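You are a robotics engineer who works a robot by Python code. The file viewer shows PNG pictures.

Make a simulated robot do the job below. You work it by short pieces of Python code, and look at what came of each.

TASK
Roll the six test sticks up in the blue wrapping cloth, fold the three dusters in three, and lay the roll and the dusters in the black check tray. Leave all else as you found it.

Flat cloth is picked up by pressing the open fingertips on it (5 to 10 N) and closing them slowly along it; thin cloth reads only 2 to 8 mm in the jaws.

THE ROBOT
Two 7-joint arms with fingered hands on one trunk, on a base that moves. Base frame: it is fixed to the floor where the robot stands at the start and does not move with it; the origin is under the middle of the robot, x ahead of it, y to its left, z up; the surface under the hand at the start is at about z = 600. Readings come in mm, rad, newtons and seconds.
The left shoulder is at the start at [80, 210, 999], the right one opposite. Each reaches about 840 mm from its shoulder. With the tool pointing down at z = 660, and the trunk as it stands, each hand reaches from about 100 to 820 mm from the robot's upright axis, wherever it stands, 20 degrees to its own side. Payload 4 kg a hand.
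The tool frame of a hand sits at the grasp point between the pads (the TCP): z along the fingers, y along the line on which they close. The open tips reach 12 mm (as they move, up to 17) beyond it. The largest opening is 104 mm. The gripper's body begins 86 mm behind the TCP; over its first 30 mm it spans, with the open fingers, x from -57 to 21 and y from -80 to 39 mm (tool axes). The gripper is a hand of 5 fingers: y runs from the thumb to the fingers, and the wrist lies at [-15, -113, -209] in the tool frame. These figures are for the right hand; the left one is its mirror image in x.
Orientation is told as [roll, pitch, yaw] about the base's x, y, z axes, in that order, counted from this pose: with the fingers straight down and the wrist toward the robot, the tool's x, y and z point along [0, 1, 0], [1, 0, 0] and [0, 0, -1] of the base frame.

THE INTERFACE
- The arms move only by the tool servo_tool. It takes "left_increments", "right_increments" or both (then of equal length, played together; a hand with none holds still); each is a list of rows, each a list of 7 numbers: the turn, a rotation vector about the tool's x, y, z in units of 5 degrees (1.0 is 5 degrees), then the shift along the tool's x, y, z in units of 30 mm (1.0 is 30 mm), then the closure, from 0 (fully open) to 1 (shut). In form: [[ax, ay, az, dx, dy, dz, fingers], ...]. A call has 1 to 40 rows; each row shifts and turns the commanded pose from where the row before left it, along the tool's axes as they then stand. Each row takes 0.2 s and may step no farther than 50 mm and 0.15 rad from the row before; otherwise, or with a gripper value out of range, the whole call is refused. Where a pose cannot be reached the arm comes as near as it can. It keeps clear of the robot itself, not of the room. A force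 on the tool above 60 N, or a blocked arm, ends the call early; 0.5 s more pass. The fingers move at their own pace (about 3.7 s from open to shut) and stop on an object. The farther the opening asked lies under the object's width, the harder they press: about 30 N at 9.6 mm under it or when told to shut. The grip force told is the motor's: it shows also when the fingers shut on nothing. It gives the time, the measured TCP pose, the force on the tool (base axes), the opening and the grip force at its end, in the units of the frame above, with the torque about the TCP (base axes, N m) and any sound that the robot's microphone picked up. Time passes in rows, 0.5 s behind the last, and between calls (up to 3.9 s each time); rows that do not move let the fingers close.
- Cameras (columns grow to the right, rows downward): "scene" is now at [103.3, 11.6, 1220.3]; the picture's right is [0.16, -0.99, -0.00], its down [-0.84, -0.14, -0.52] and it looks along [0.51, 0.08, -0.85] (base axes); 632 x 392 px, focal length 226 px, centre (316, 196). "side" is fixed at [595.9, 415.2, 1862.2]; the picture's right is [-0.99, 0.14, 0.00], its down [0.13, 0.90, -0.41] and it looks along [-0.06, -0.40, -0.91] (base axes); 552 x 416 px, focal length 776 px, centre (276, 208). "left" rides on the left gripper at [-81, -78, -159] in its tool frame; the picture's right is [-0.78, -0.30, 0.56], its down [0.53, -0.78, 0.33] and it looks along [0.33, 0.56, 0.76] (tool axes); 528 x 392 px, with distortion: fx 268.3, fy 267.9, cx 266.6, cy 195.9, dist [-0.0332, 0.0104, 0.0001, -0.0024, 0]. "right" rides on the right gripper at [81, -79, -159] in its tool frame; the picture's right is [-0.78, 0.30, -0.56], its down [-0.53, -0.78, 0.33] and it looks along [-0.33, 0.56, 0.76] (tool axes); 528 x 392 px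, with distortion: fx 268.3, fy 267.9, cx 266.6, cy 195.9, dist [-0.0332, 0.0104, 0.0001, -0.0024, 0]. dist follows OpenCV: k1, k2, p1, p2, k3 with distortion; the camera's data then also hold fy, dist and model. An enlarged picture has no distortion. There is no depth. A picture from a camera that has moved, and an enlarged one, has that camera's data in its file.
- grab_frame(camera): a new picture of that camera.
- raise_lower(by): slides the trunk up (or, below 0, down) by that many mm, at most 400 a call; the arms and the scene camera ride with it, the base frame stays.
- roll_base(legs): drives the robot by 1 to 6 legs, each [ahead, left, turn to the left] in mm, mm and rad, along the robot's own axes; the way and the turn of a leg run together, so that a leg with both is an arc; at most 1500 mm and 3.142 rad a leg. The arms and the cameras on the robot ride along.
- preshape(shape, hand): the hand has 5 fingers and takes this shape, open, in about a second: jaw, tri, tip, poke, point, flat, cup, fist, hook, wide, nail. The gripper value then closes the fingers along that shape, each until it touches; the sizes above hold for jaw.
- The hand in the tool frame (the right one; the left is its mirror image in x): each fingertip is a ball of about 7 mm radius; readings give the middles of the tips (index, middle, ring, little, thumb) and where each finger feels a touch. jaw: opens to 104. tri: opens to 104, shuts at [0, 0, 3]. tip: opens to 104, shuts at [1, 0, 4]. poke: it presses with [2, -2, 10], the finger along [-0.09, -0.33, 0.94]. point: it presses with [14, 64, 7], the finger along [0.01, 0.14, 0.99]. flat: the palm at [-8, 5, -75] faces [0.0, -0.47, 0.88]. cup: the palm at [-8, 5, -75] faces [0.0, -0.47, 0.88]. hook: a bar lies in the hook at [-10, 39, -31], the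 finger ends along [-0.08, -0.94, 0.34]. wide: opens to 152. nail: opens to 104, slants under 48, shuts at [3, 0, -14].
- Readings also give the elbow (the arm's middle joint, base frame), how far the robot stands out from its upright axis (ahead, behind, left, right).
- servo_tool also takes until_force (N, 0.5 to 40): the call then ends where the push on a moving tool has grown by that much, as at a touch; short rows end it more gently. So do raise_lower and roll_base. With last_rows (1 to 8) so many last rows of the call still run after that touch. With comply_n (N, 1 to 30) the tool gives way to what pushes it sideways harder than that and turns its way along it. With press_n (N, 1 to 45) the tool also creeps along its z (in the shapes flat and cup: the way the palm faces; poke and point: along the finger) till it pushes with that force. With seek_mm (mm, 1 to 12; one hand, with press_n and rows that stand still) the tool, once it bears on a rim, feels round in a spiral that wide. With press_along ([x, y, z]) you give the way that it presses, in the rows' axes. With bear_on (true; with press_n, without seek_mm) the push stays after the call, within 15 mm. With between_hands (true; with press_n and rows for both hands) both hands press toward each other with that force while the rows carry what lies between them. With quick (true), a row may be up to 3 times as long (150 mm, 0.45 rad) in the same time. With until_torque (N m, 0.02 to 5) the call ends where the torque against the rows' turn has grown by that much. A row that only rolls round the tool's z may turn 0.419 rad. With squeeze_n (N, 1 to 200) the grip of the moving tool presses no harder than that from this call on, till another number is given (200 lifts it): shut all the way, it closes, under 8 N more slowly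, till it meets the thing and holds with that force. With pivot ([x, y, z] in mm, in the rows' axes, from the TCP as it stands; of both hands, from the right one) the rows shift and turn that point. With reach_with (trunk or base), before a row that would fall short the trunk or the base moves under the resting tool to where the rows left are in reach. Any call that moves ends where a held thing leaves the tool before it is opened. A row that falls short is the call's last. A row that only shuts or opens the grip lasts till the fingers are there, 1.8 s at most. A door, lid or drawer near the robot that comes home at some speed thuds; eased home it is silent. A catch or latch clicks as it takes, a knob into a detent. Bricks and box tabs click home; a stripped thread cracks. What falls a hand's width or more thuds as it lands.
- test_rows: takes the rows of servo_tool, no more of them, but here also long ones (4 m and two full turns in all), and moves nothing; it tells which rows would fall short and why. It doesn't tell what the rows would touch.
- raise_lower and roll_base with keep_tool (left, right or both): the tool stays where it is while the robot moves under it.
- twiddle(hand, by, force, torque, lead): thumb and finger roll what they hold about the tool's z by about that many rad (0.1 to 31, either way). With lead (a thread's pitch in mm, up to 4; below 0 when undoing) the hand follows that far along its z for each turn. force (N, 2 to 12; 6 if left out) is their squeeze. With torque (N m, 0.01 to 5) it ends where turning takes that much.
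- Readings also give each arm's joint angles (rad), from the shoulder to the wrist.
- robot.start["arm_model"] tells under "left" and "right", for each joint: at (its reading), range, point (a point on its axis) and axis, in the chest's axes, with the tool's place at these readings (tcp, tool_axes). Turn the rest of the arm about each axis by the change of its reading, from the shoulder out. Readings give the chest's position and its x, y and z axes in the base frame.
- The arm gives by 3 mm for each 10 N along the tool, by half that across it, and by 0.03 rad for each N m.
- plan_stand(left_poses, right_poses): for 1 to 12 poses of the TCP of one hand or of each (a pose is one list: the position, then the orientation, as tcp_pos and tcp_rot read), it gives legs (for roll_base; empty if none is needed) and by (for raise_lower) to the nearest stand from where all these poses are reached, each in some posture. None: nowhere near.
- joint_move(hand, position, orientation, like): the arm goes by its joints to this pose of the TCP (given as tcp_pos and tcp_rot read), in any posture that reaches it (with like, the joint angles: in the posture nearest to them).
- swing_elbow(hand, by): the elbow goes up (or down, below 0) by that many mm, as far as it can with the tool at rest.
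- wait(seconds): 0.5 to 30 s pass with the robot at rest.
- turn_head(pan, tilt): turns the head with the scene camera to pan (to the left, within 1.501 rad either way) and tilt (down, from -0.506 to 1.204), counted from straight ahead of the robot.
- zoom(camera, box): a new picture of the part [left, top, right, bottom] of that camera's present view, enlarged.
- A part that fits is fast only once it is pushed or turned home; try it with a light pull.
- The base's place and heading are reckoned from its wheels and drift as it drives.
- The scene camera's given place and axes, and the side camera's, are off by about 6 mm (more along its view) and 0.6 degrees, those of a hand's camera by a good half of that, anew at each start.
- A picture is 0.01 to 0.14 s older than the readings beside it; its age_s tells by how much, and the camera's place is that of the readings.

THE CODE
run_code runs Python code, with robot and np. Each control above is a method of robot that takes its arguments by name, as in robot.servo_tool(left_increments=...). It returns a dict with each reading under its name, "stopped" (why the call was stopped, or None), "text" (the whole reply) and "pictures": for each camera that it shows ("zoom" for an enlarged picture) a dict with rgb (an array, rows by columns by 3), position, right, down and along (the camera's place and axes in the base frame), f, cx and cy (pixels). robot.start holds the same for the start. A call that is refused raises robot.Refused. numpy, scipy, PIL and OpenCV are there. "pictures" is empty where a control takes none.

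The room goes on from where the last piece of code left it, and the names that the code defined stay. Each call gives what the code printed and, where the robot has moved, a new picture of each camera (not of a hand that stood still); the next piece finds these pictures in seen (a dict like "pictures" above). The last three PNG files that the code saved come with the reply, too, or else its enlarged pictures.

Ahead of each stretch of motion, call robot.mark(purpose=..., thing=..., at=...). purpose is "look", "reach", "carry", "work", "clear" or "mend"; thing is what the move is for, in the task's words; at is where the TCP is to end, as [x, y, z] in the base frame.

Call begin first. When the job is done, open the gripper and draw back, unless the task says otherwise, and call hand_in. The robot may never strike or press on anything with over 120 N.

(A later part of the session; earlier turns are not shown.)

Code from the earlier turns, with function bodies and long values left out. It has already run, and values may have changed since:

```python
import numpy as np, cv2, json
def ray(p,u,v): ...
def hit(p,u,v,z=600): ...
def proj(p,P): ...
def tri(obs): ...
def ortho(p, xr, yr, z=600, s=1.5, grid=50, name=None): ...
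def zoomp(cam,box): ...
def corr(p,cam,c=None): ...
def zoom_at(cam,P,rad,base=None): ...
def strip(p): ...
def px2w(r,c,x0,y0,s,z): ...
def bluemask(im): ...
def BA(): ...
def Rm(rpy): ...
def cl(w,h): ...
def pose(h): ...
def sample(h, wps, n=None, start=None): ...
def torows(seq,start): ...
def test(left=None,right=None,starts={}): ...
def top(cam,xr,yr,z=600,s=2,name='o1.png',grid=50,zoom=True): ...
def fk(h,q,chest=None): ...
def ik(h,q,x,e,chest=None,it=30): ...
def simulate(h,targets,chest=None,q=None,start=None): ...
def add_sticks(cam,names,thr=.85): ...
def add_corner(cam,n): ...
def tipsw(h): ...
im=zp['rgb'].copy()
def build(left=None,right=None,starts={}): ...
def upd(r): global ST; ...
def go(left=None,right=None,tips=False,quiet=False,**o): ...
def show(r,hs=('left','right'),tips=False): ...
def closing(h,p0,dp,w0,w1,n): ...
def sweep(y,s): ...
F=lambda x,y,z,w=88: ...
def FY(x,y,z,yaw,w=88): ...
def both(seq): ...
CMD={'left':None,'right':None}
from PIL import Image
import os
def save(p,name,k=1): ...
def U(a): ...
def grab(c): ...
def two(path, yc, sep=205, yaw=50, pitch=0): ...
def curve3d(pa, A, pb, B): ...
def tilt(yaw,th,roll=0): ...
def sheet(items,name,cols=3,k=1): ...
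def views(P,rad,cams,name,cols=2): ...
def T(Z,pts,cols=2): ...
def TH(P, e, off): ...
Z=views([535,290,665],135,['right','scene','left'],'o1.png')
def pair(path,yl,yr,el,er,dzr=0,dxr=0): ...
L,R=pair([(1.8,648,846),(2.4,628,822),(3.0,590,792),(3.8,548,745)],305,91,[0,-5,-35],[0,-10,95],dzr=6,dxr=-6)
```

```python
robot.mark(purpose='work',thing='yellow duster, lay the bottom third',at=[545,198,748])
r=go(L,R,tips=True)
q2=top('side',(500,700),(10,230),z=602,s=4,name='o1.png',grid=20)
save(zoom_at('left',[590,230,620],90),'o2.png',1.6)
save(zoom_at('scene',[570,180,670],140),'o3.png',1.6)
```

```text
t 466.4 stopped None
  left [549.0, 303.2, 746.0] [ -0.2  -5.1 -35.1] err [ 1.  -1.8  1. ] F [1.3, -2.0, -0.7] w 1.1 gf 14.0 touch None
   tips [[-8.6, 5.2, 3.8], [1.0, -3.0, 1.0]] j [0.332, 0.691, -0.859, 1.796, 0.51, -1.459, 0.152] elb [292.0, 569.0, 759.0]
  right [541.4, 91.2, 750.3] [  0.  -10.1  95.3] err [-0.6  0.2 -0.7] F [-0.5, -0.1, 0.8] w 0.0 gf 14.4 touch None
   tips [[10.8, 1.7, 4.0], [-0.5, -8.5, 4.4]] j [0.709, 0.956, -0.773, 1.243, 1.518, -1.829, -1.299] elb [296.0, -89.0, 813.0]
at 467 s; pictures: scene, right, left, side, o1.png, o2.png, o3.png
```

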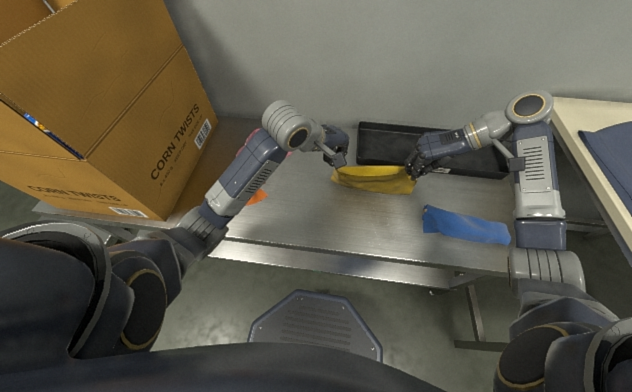

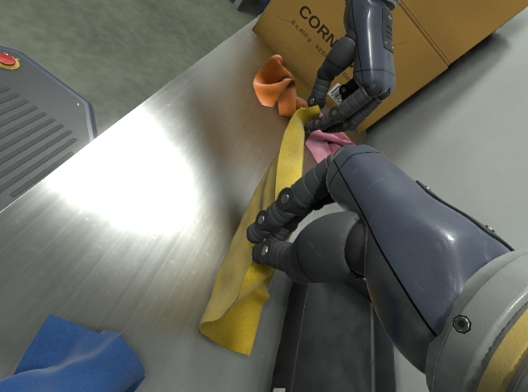

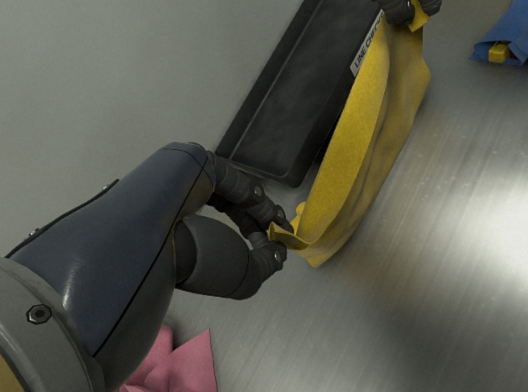

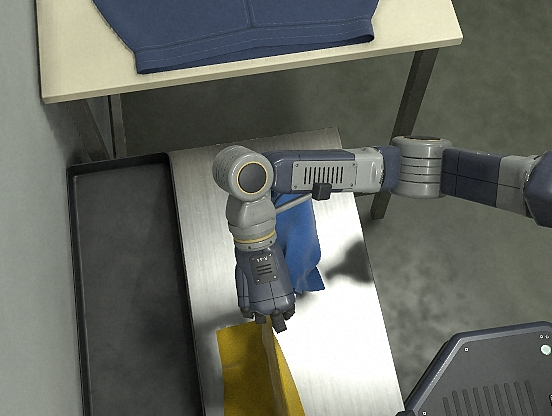

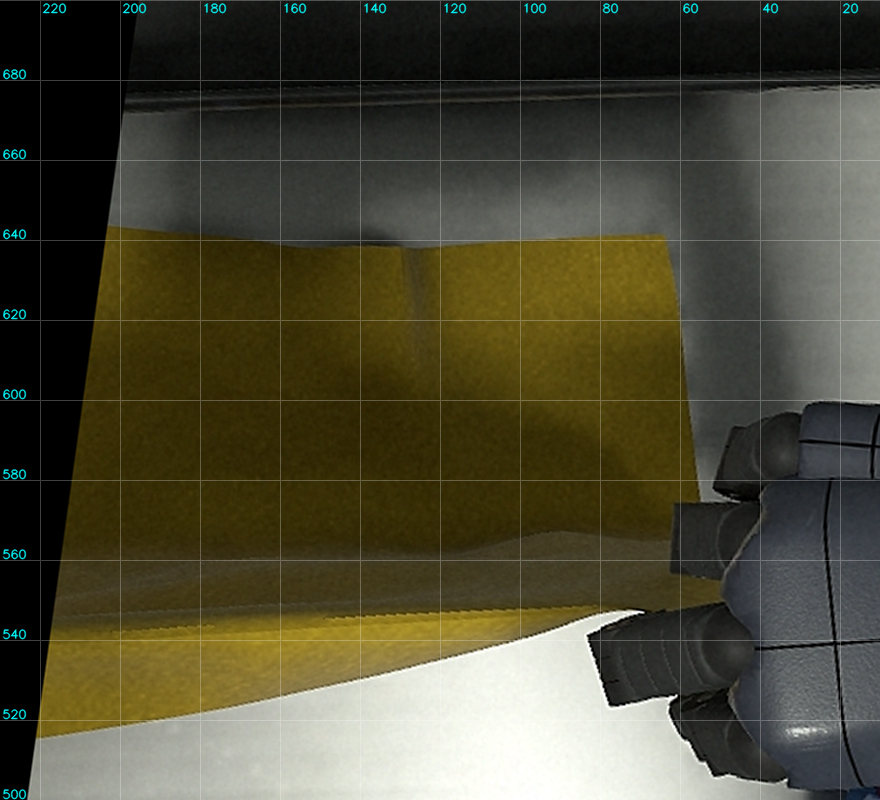

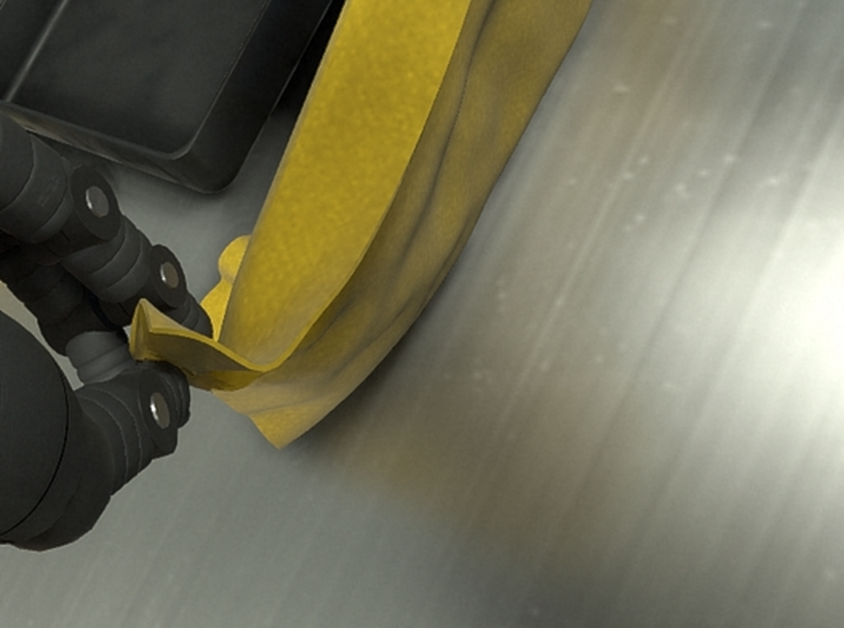

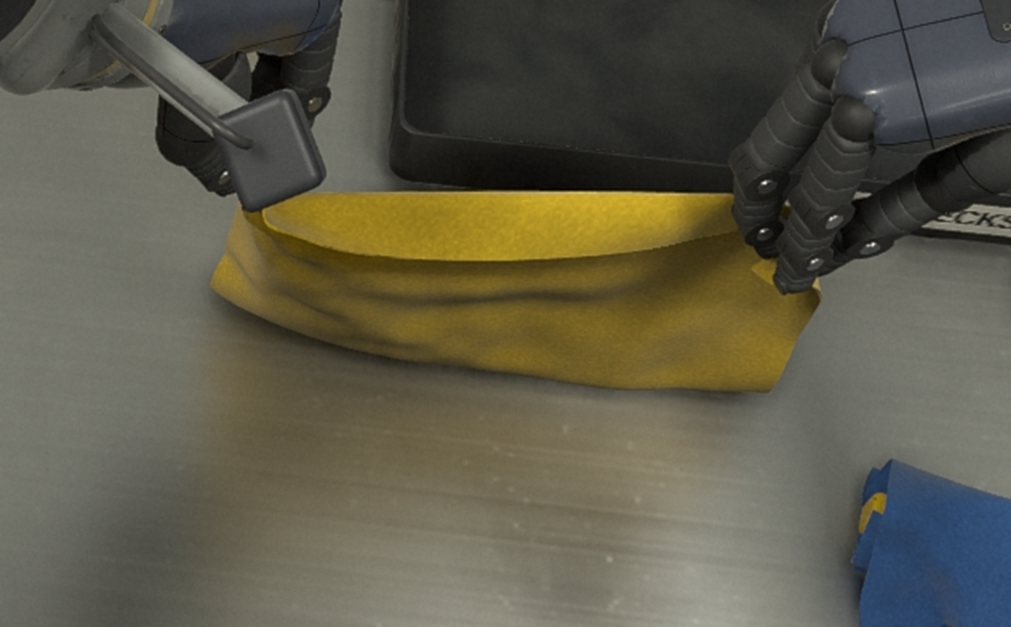

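```python
L,R=pair([(0.8,560,724),(1.5,590,695),(2.4,628,672)],305,91,[0,-5,-35],[0,-10,95],dzr=6,dxr=-6)
robot.mark(purpose='work',thing='yellow duster, lay the middle third',at=[625,198,675])
r=go(L,R,tips=True)
q2=top('side',(500,700),(10,230),z=602,s=4,name='o1.png',grid=20)
q2=top('scene',(500,720),(20,340),z=606,s=3,name='o2.png',grid=20)
save(zoom_at('left',[600,250,620],80),'o3.png',1.6)
```

```text
t 469.5 stopped None
  left [629.4, 303.0, 672.7] [ -0.2  -5.  -35.1] err [ 1.4 -2.   0.7] F [0.9, -2.4, 1.7] w 1.1 gf 13.9 touch None
   tips [[-8.6, 5.2, 3.8], [1.0, -3.0, 1.0]] j [0.276, 0.73, -0.85, 1.393, 0.557, -1.14, -0.002] elb [304.0, 562.0, 766.0]
  right [622.4, 91.3, 678.3] [  0.  -10.2  95.3] err [0.4 0.3 0.3] F [-3.8, -0.2, -0.2] w 0.0 gf 13.7 touch None
   tips [[10.8, 1.7, 4.0], [-0.5, -8.5, 4.4]] j [0.475, 1.082, -0.759, 0.658, 1.473, -1.679, -1.649] elb [348.0, -55.0, 845.0]
at 469 s; pictures: scene, right, left, side, o1.png, o2.png, o3.png
```

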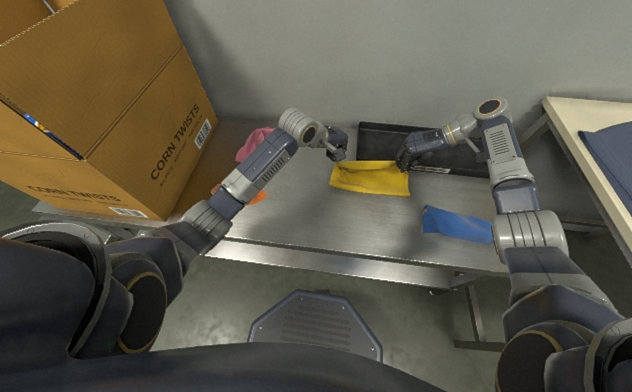

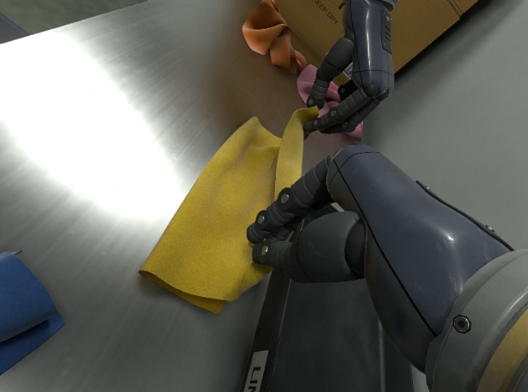

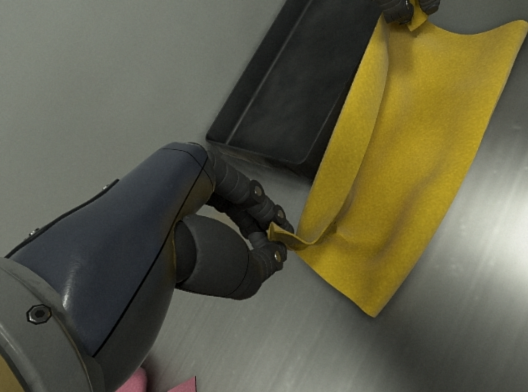

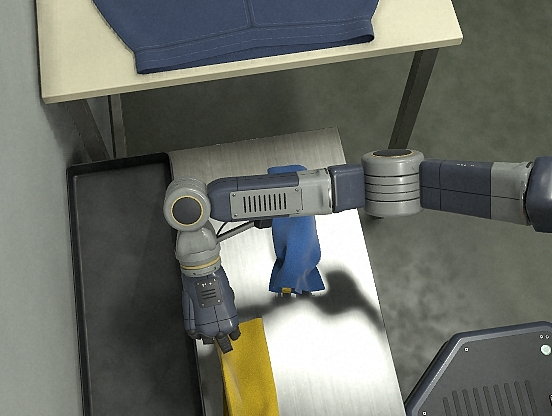

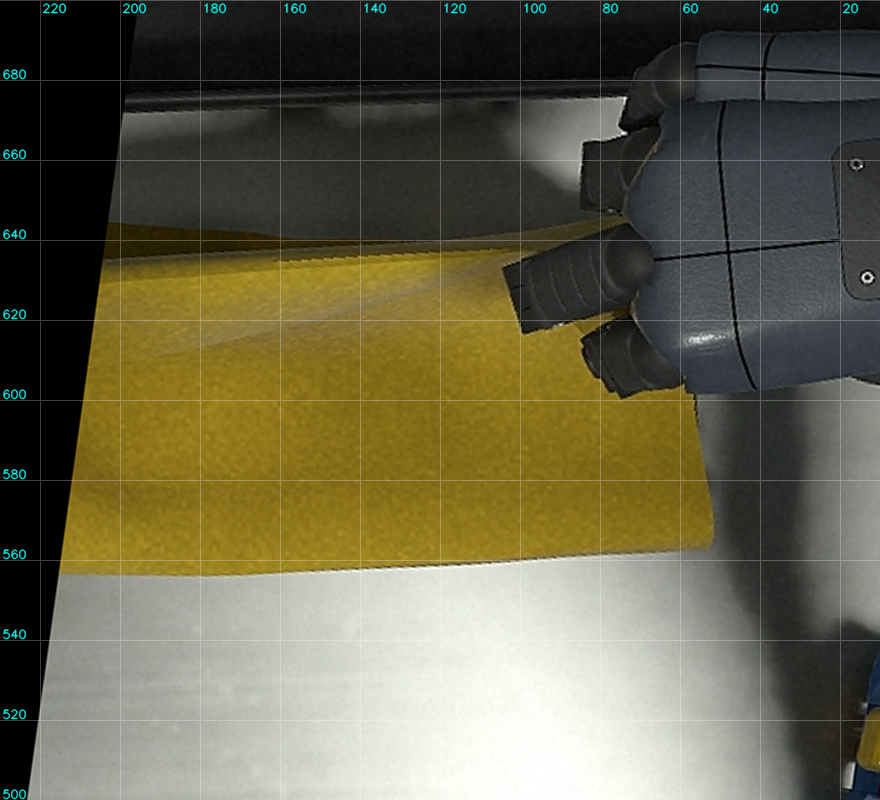

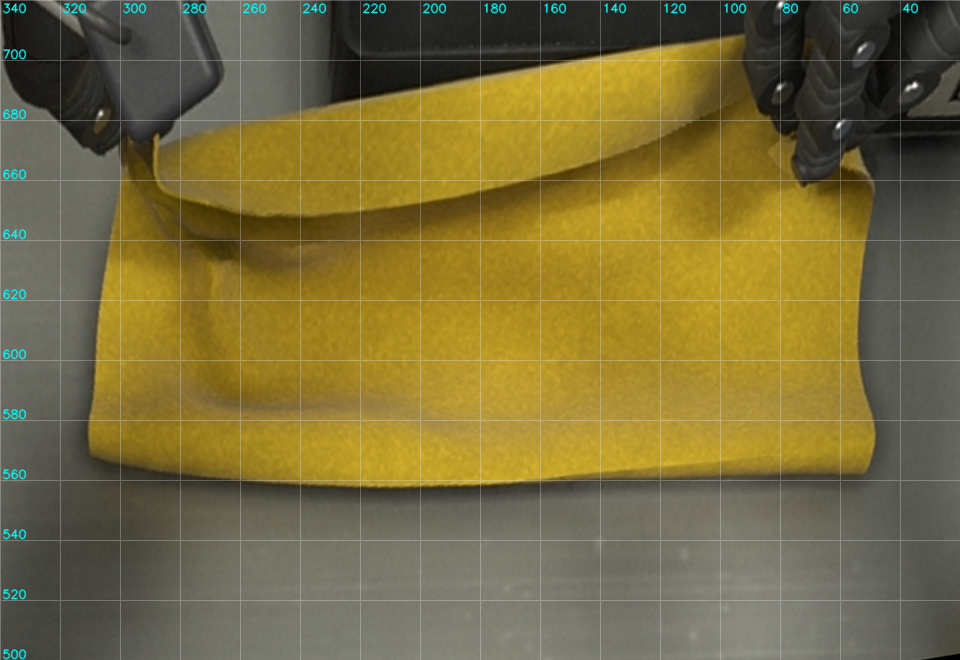

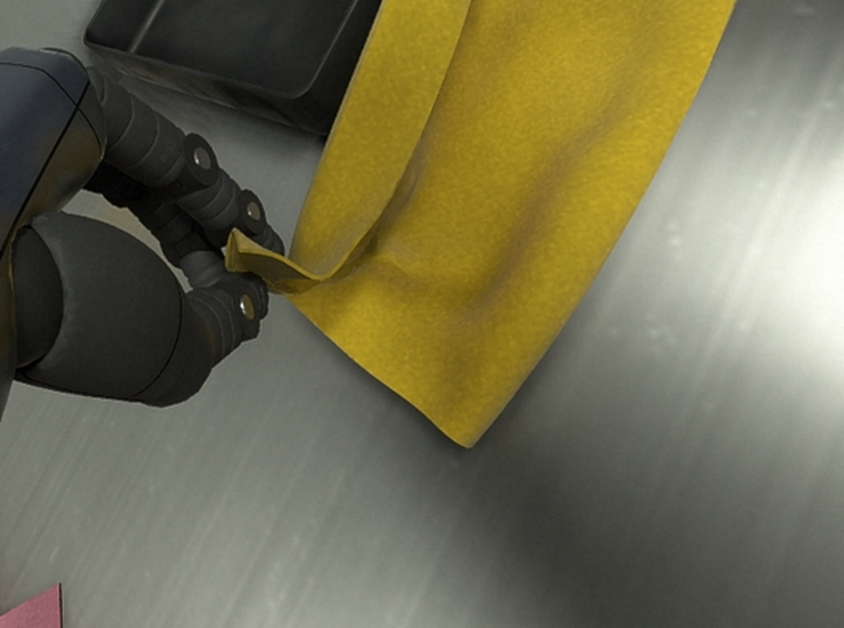

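```python
L=[(0.8,[620,305,656],tilt(-35,-10)),(1.5,[606,305,638],tilt(-35,-20)),(2.2,[598,305,626],tilt(-35,-28))]
R=[(0.8,[603,90,664],[0,-10,100]),(1.5,[580,88,644],[0,-10,108]),(2.2,[565,87,626],[0,-10,115])]
simulate('right',[(w[1],w[2]) for w in R])
robot.mark(purpose='work',thing='yellow duster, lay the top third',at=[582,196,626])
r=go(L,R,tips=True)
q2=top('scene',(500,720),(20,340),z=608,s=3,name='o2.png',grid=20)
sheet([zoom_at('left',[595,300,615],45),zoom_at('right',[575,80,615],45),zoom_at('right',[595,280,615],60),zoom_at('left',[580,85,615],50)],'o1.png',2)
```

```text
[603, 90, 664] [0, -10, 100] err 0.000 elbow [343. -56. 837.] wrist [643. -53. 850.] q [ 0.49  1.05 -0.78  0.67  1.47 -1.72 -1.72]
[580, 88, 644] [0, -10, 108] err 0.000 elbow [339. -54. 831.] wrist [640. -48. 830.] q [ 0.49  1.02 -0.82  0.66  1.46 -1.78 -1.84]
[565, 87, 626] [0, -10, 115] err 0.000 elbow [341. -50. 829.] wrist [641. -41. 812.] q [ 0.46  1.02 -0.85  0.61  1.44 -1.82 -1.97]
t 472.1 stopped None
  left [598.7, 303.4, 626.7] [ 16.9 -22.6 -38.4] err [ 0.7 -1.6  0.7] F [0.2, -2.6, 1.8] w 1.1 gf 14.1 touch None
   tips [[-8.6, 5.2, 3.8], [1.0, -3.0, 1.0]] j [0.478, 0.267, -1.025, 1.592, -0.003, -0.668, -0.047] elb [179.0, 542.9, 707.0]
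  right [564.9, 87.1, 626.1] [  0. -10. 115.] err [-0.1  0.1  0.1] F [0.4, 0.9, 1.7] w 0.0 gf 14.1 touch None
   tips [[10.8, 1.7, 4.0], [-0.5, -8.5, 4.4]] j [0.476, 1.018, -0.876, 0.632, 1.466, -1.812, -1.958] elb [339.0, -52.0, 830.0]
at 472 s; pictures: scene, right, left, side, o2.png, o1.png
```

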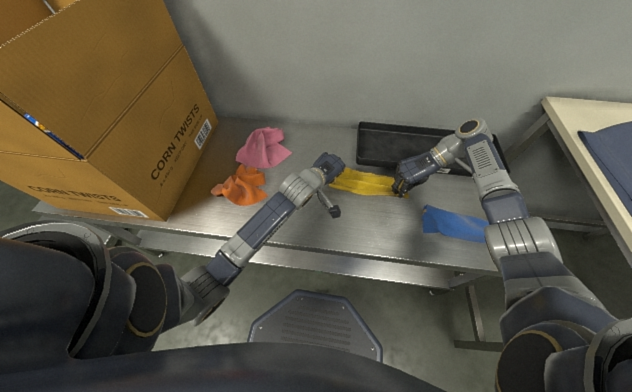

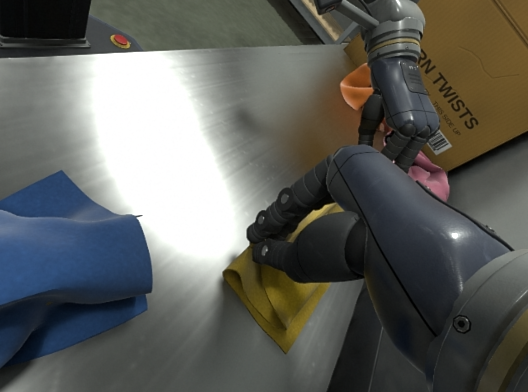

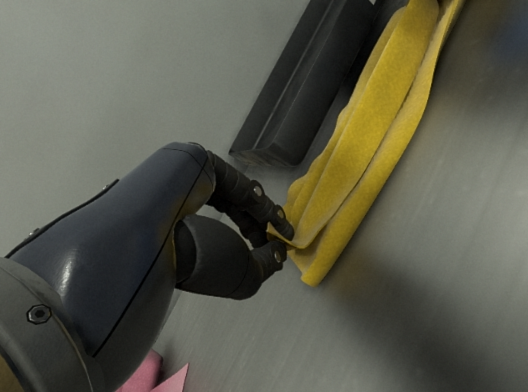

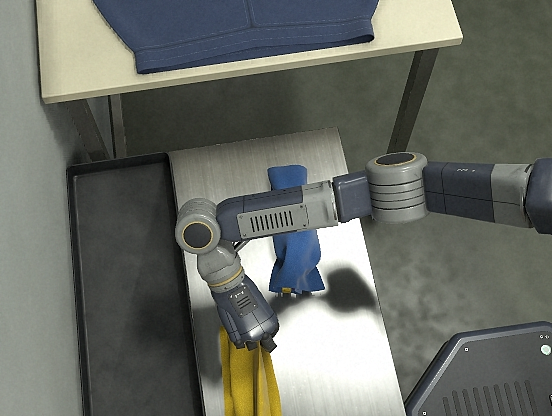

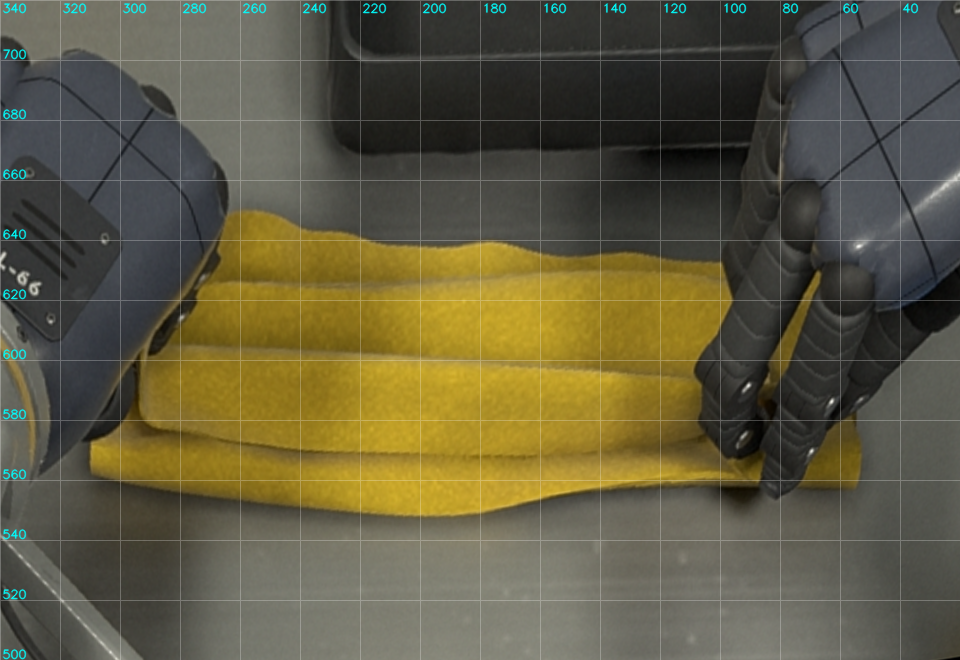

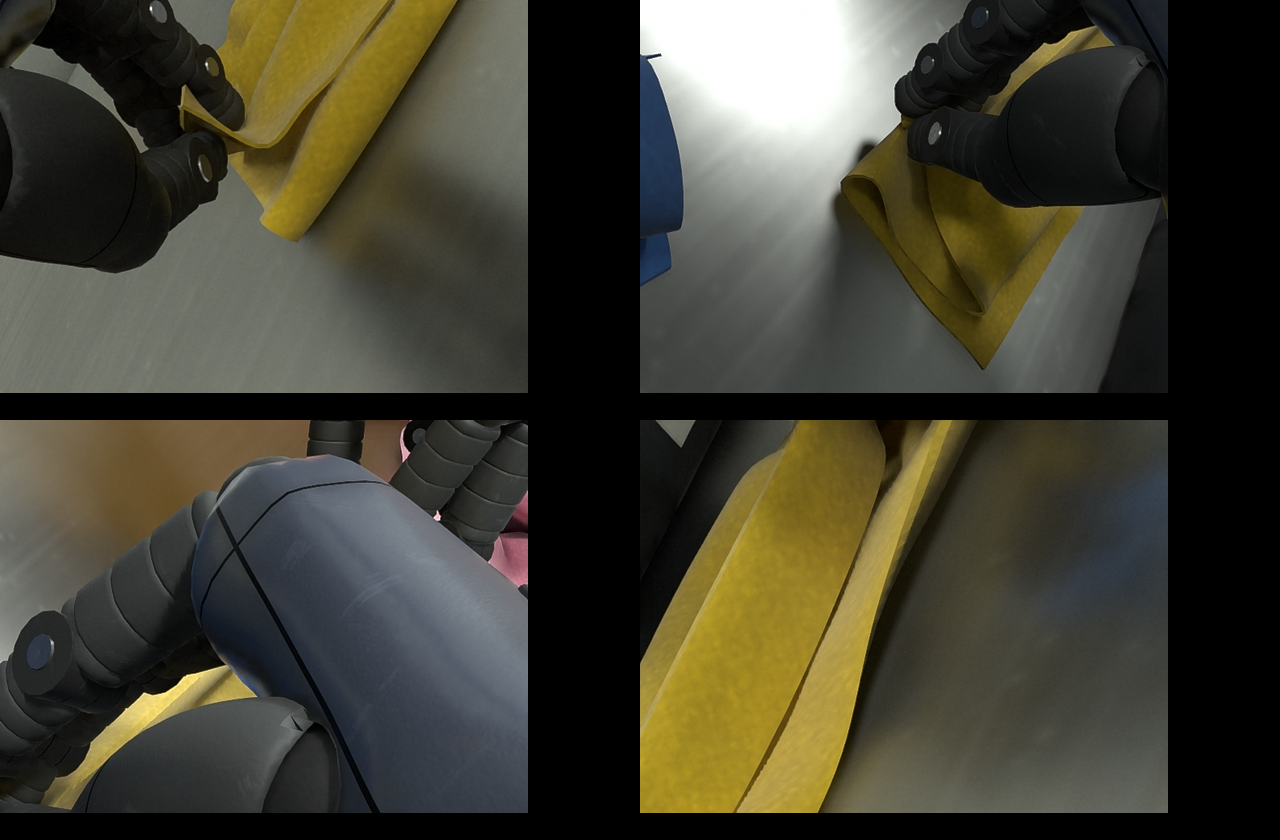

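```python
robot.mark(purpose='clear',thing='yellow duster',at=[560,360,690])
L=[(0.8,[598,306,626],None,18),(1.5,[603,330,634],None,22),(2.6,[570,385,700],[0,-5,-35],36)]
R=[(0.8,[565,87,627],None,18),(1.5,[565,82,655],None,22),(2.6,[520,110,720],[0,0,75],36)]
r=go(L,R,tips=True)
q2=top('scene',(500,720),(20,340),z=608,s=3,name='o2.png',grid=20)
sheet([zoom_at('left',[595,290,615],50),zoom_at('right',[590,90,615],50),zoom_at('left',[595,180,615],120),zoom_at('right',[595,180,615],120)],'o1.png',2)
```

```text
t 476.6 stopped None
  left [571.0, 383.2, 701.0] [  0.   -5.  -35.1] err [ 1.  -1.8  1. ] F [-0.3, -0.2, -0.7] w 36.7 gf 0.1 touch None
   tips [[-7.6, 25.8, 4.2], [0.1, -26.3, 3.4]] j [0.599, 0.595, -0.901, 1.73, 0.616, -1.337, -0.124] elb [247.0, 597.0, 743.0]
  right [520.2, 109.6, 719.6] [ 0.  -0.2 75.1] err [ 0.2 -0.4 -0.4] F [-0.1, -0.8, -1.0] w 36.5 gf 0.1 touch None
   tips [[8.4, 25.1, 3.9], [0.1, -25.8, 3.3]] j [0.791, 0.777, -0.862, 1.588, 1.206, -1.684, -0.895] elb [256.0, -78.0, 775.0]
at 477 s; pictures: scene, right, left, side, o2.png, o1.png
```

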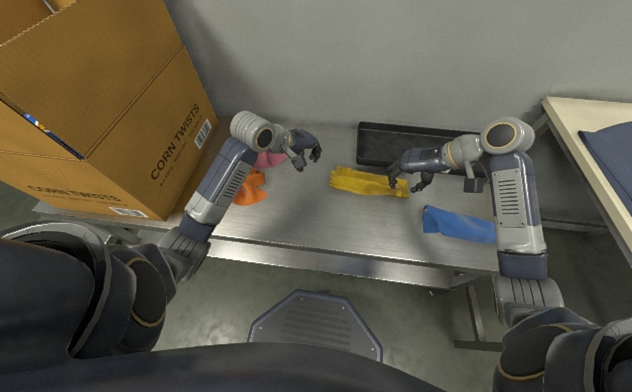

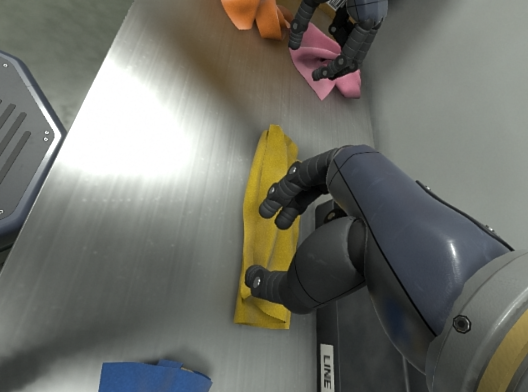

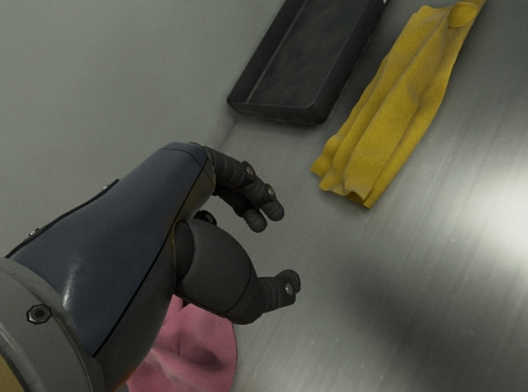

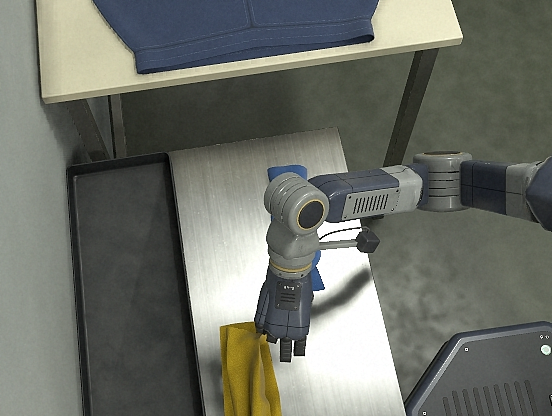

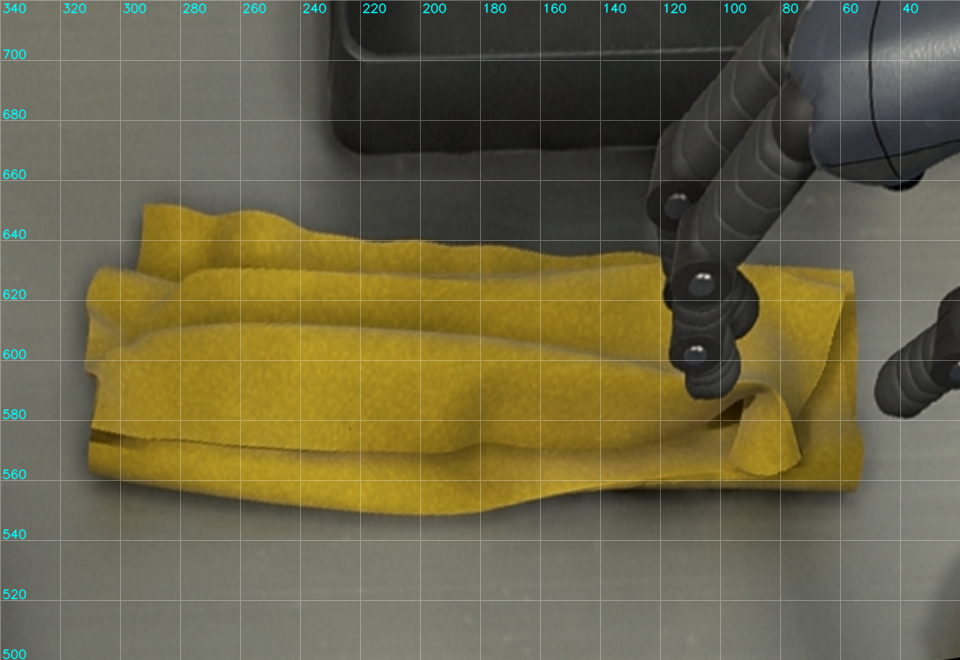

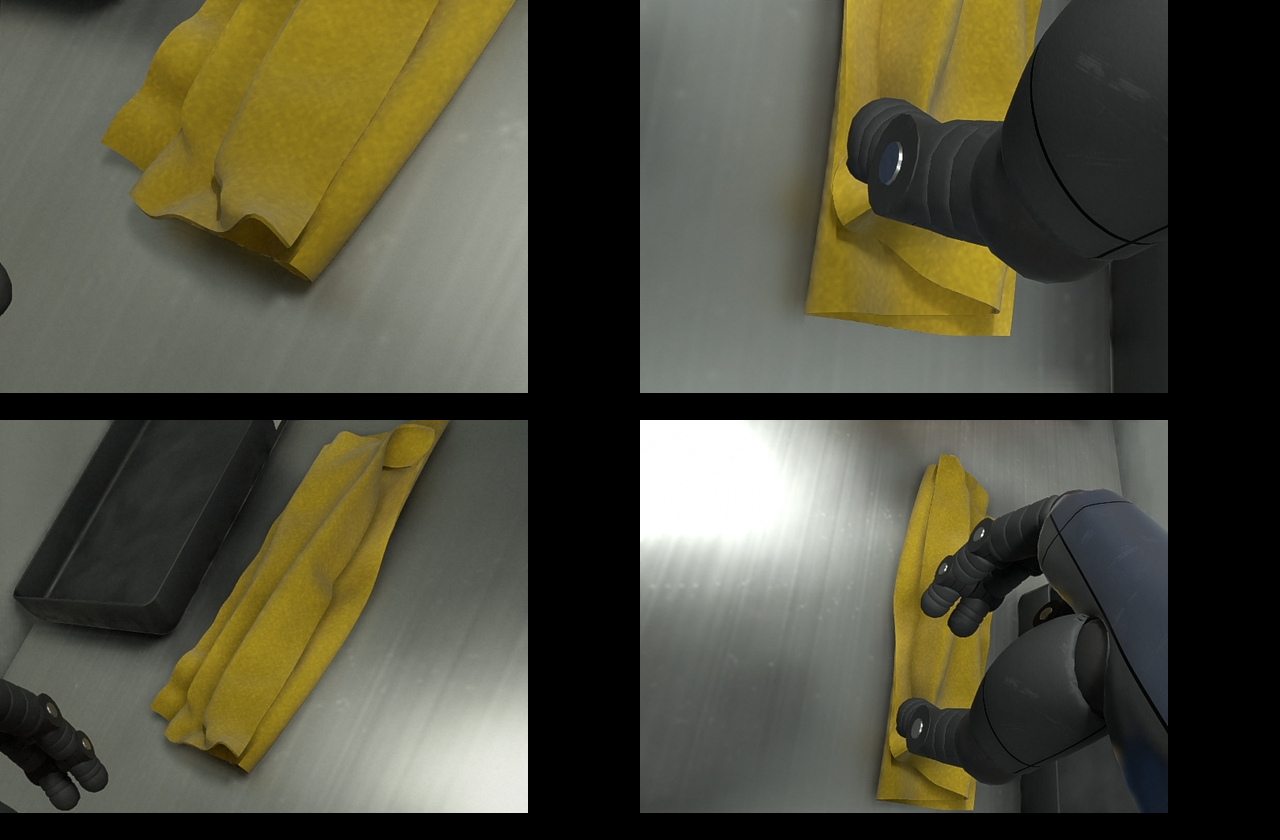

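```python
q2=top('scene',(400,850),(430,760),z=605,s=2.5,name='o1.png')
save(zoom_at('right',[620,560,615],130),'o2.png',1.8)
save(zoom_at('left',[680,540,615],110),'o3.png',1.8)
```

```text
at 477 s; pictures: o1.png, o2.png, o3.png
```

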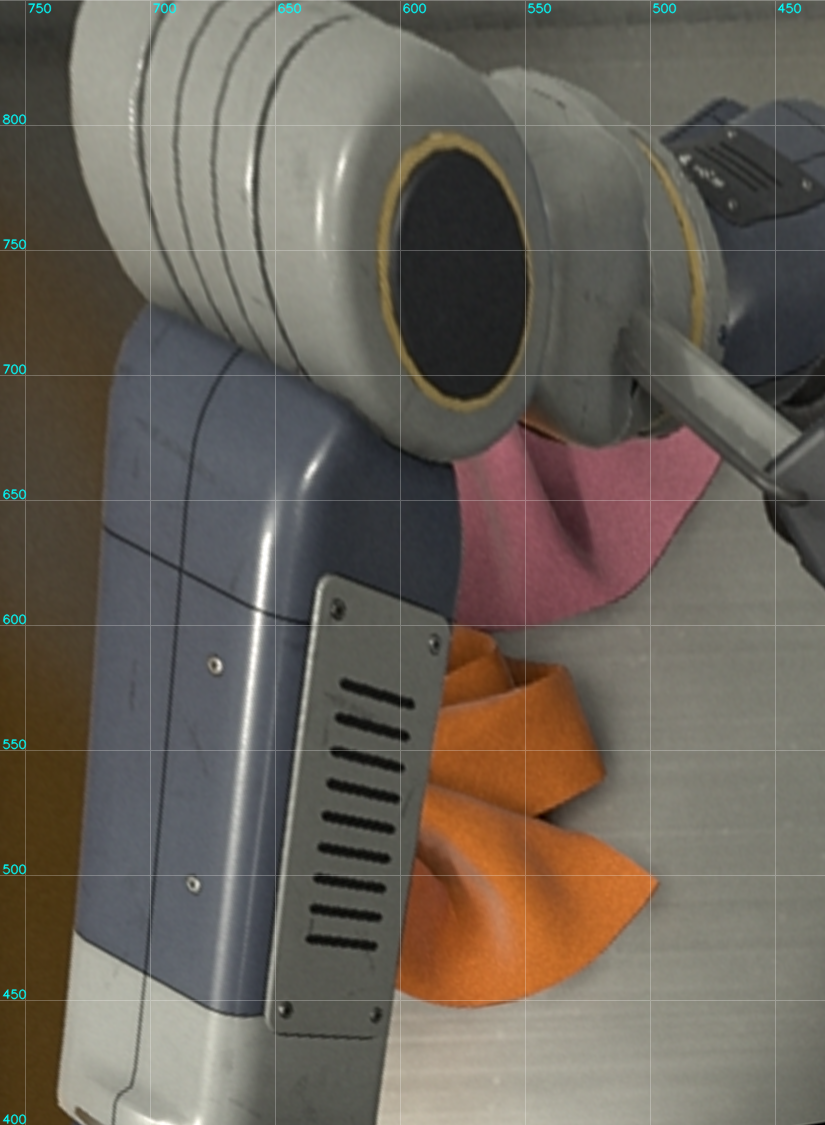

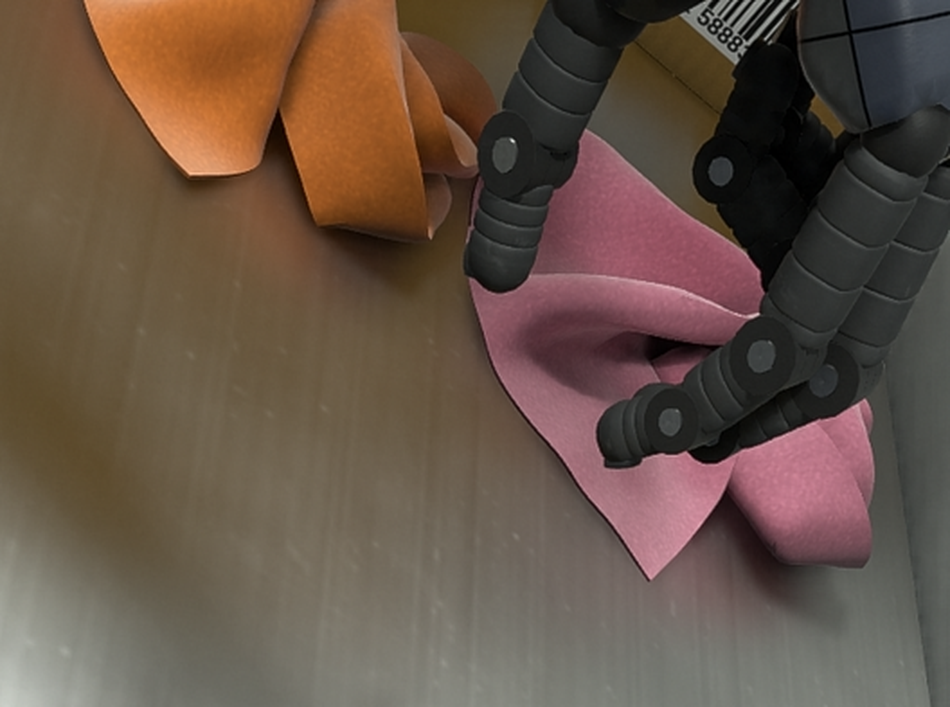

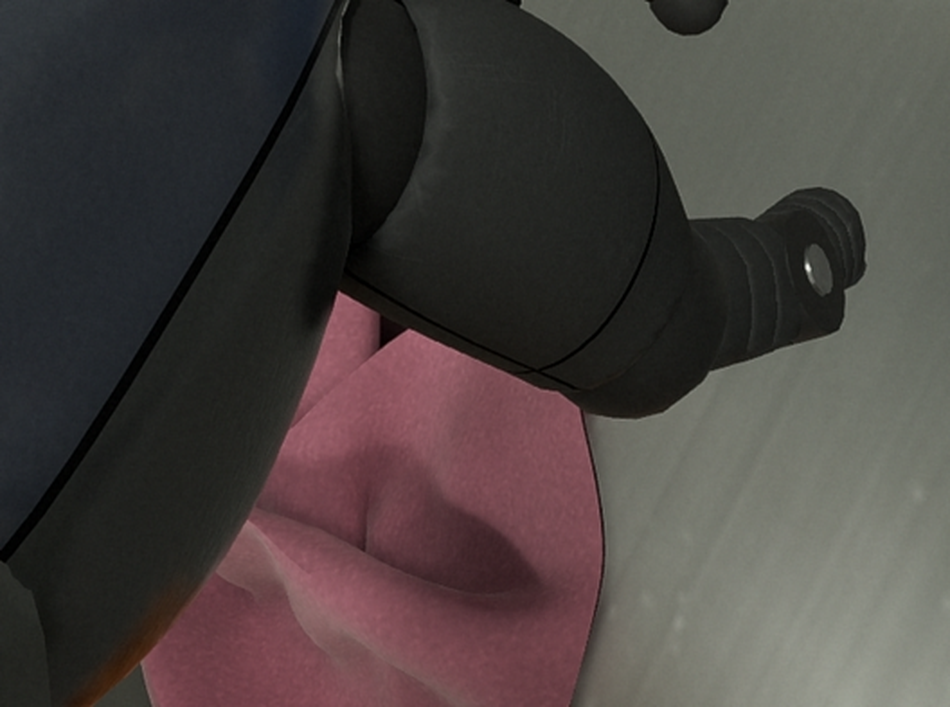

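```python
import glob
fs=sorted(glob.glob('*'),key=os.path.getmtime); print(len(fs),fs[-30:])
im=Image.open([f for f in fs if 'scene' in f][-1]); print(im.info)
```

```text
8 ['now.json', 'printed.txt', 'z1.png', 'z2.png', 'o1.png', 'o2.png', 'pics', 'o3.png']
Traceback (most recent call last):
  File "code163", line 3, in <module>
    im=Image.open([f for f in fs if 'scene' in f][-1]); print(im.info)
                  ~~~~~~~~~~~~~~~~~~~~~~~~~~~~~~~^^^^
IndexError: list index out of range
at 477 s; pictures: none, as the robot has not moved
```

```python
fs=sorted(glob.glob('pics/*.png'),key=os.path.getmtime); print(len(fs),fs[-12:])
im=Image.open([f for f in fs if 'scene' in f][-1]); print(im.info)
```

```text
983 ['pics/631_left.png', 'pics/555_scene.png', 'pics/294_zoom.png', 'pics/733_scene.png', 'pics/792_left.png', 'pics/542_side.png', 'pics/149_zoom.png', 'pics/212_right.png', 'pics/331_zoom.png', 'pics/031_zoom.png', 'pics/297_side.png', 'pics/671_scene.png']
{}
at 477 s; pictures: none, as the robot has not moved
```

```python
def num(f): return int(os.path.basename(f).split('_')[0])
fs=sorted(glob.glob('pics/*.png'),key=num)
res=[]
for f in fs:
    if num(f)<420: continue
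    a=np.array(Image.open(f).convert('RGB')).astype(int)
    pk=((a[...,0]>a[...,1]+35)&(a[...,2]>a[...,1]+8)).sum(); og=((a[...,0]>a[...,1]+55)&(a[...,1]>a[...,2]+30)).sum()
    res.append((f,pk,og))
for key in (1,2):
    print(sorted(res,key=lambda x:-x[key])[:8])
print(sorted([x for x in res if 'scene' in x[0]],key=lambda x:-x[1]-x[2])[:5])
print(Image.open(sorted(res,key=lambda x:-x[1])[0][0]).info)
```

```text
[('pics/828_zoom.png', np.int64(18728), np.int64(14728)), ('pics/692_zoom.png', np.int64(11583), np.int64(0)), ('pics/689_zoom.png', np.int64(6534), np.int64(871)), ('pics/830_zoom.png', np.int64(5757), np.int64(0)), ('pics/710_zoom.png', np.int64(4970), np.int64(11705)), ('pics/442_right.png', np.int64(4770), np.int64(0)), ('pics/769_zoom.png', np.int64(4471), np.int64(9412)), ('pics/774_zoom.png', np.int64(4450), np.int64(2043))]
[('pics/828_zoom.png', np.int64(18728), np.int64(14728)), ('pics/710_zoom.png', np.int64(4970), np.int64(11705)), ('pics/769_zoom.png', np.int64(4471), np.int64(9412)), ('pics/731_right.png', np.int64(13), np.int64(8592)), ('pics/658_zoom.png', np.int64(3173), np.int64(8306)), ('pics/737_right.png', np.int64(1), np.int64(8205)), ('pics/826_zoom.png', np.int64(443), np.int64(7767)), ('pics/740_zoom.png', np.int64(2978), np.int64(7226))]
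[('pics/497_scene.png', np.int64(534), np.int64(1132)), ('pics/802_scene.png', np.int64(535), np.int64(1128)), ('pics/812_scene.png', np.int64(514), np.int64(1131)), ('pics/504_scene.png', np.int64(512), np.int64(1130)), ('pics/499_scene.png', np.int64(516), np.int64(1123))]
{}
at 477 s; pictures: none, as the robot has not moved
```

```python
p=dict(grab('scene')); p['rgb']=np.array(Image.open('pics/812_scene.png').convert('RGB'))
ortho(corr(p,'scene'),(400,850),(430,800),605,2.5,50,'o1.png')
a=Image.open('pics/710_zoom.png').convert('RGB'); a.resize((a.width*2,a.height*2),Image.LANCZOS).save('o2.png')
a=Image.open('pics/802_scene.png').convert('RGB').crop((190,110,310,220)); a.resize((a.width*8,a.height*8),Image.LANCZOS).save('o3.png')
```

```text
at 477 s; pictures: o1.png, o2.png, o3.png
```

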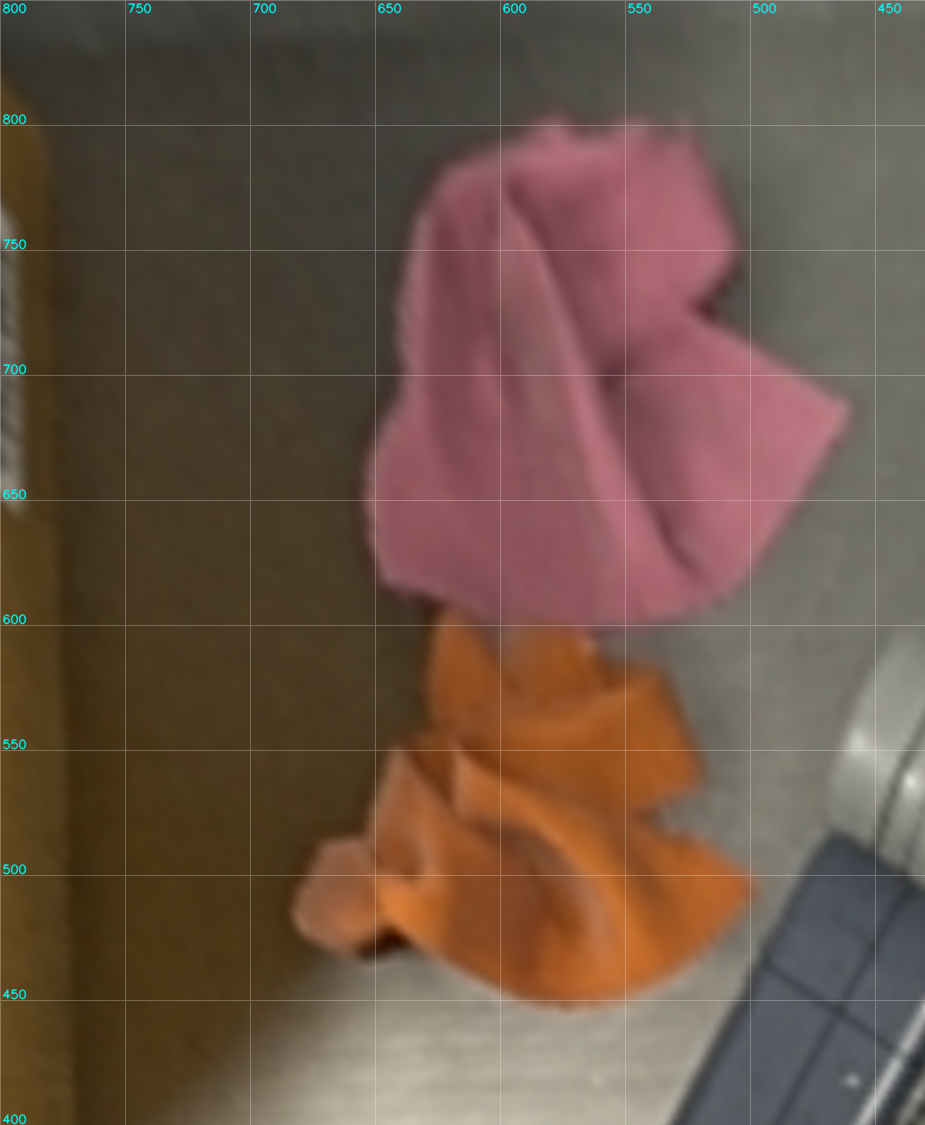

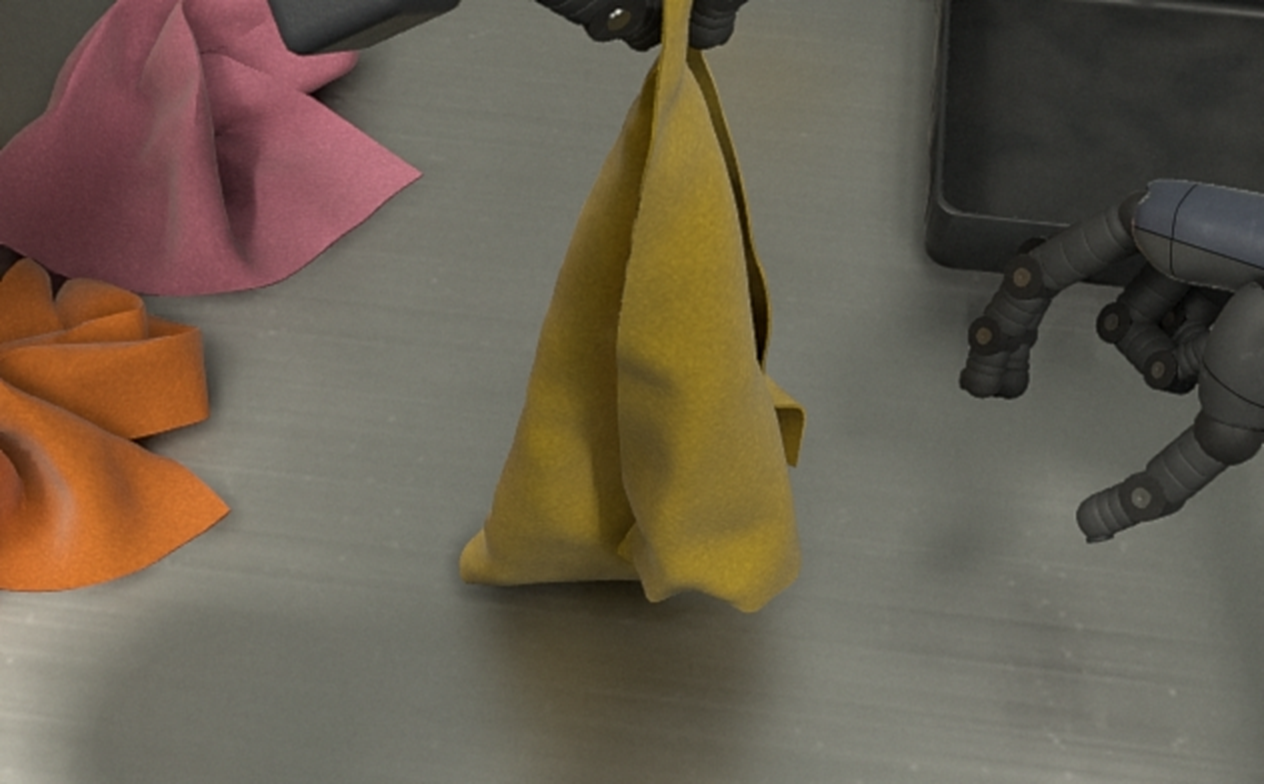

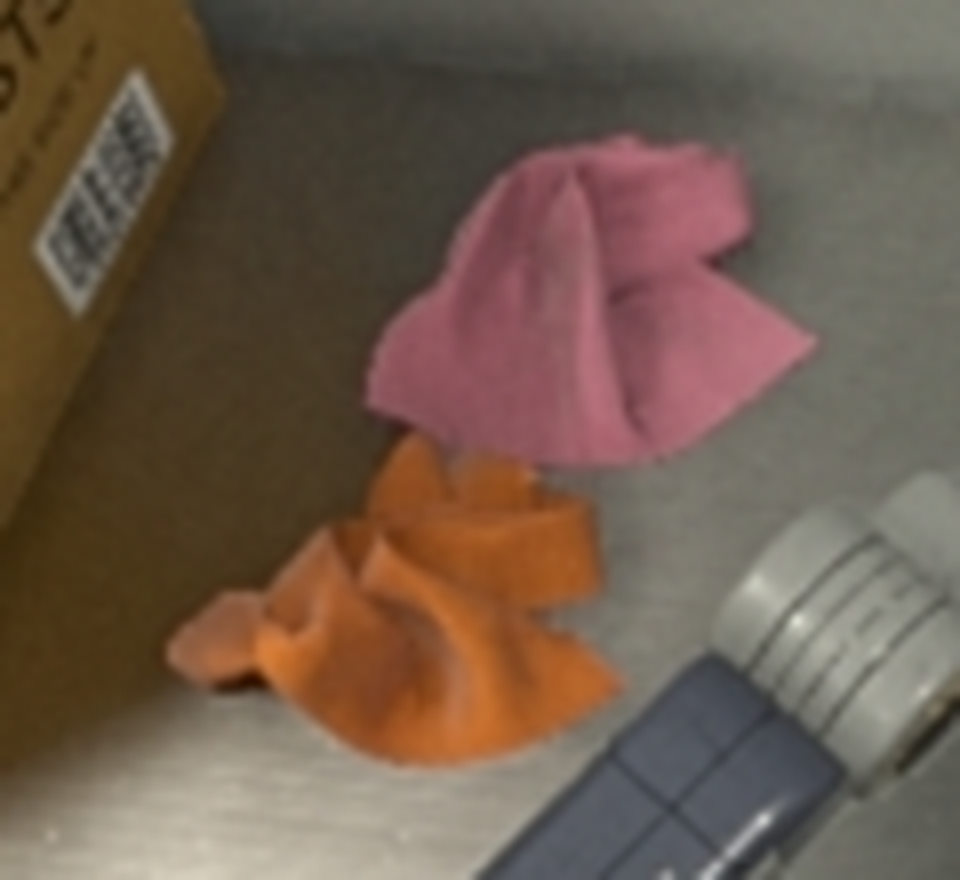

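```python
Z=views([500,505,603],30,['right','scene'],'o1.png')
Lw=[(1.2,[575,500,760],[0,-5,-25],36),(2.4,[560,630,775],[0,0,-15])]
Rw=[(1.4,[470,300,700],[0,0,85],36),(2.8,[491,520,660],[0,-1,92])]
simulate('left',[(w[1],w[2]) for w in Lw]);simulate('right',[(w[1],w[2]) for w in Rw]+[([492,527,610],[0,-1,92]),([440,300,700],[0,0,50])])
```

```text
[575, 500, 760] [0, -5, -25] err 0.000 elbow [246. 635. 761.] wrist [462. 569. 959.] q [ 0.78  0.71 -0.76  1.78  0.73 -1.51 -0.15]
[560, 630, 775] [0, 0, -15] err 0.000 elbow [233. 672. 781.] wrist [454. 674. 984.] q [ 0.97  0.81 -0.66  1.66  0.8  -1.64 -0.25]
[470, 300, 700] [0, 0, 85] err 0.000 elbow [298. -13. 769.] wrist [475. 186. 909.] q [ 0.38  0.74 -1.    1.65  1.07 -1.48 -0.61]
[491, 520, 660] [0, -1, 92] err 0.000 elbow [366. 142. 831.] wrist [510. 403. 867.] q [-0.34  1.02 -0.93  0.9   1.15 -1.1  -0.67]
[492, 527, 610] [0, -1, 92] err 0.000 elbow [355. 154. 821.] wrist [511. 410. 817.] q [-0.4   0.98 -0.93  0.76  1.17 -0.99 -0.77]
[440, 300, 700] [0, 0, 50] err 0.000 elbow [242.   4. 731.] wrist [379. 203. 909.] q [ 0.42  0.5  -1.09  1.97  0.5  -1.51  0.05]
at 477 s; pictures: o1.png
```

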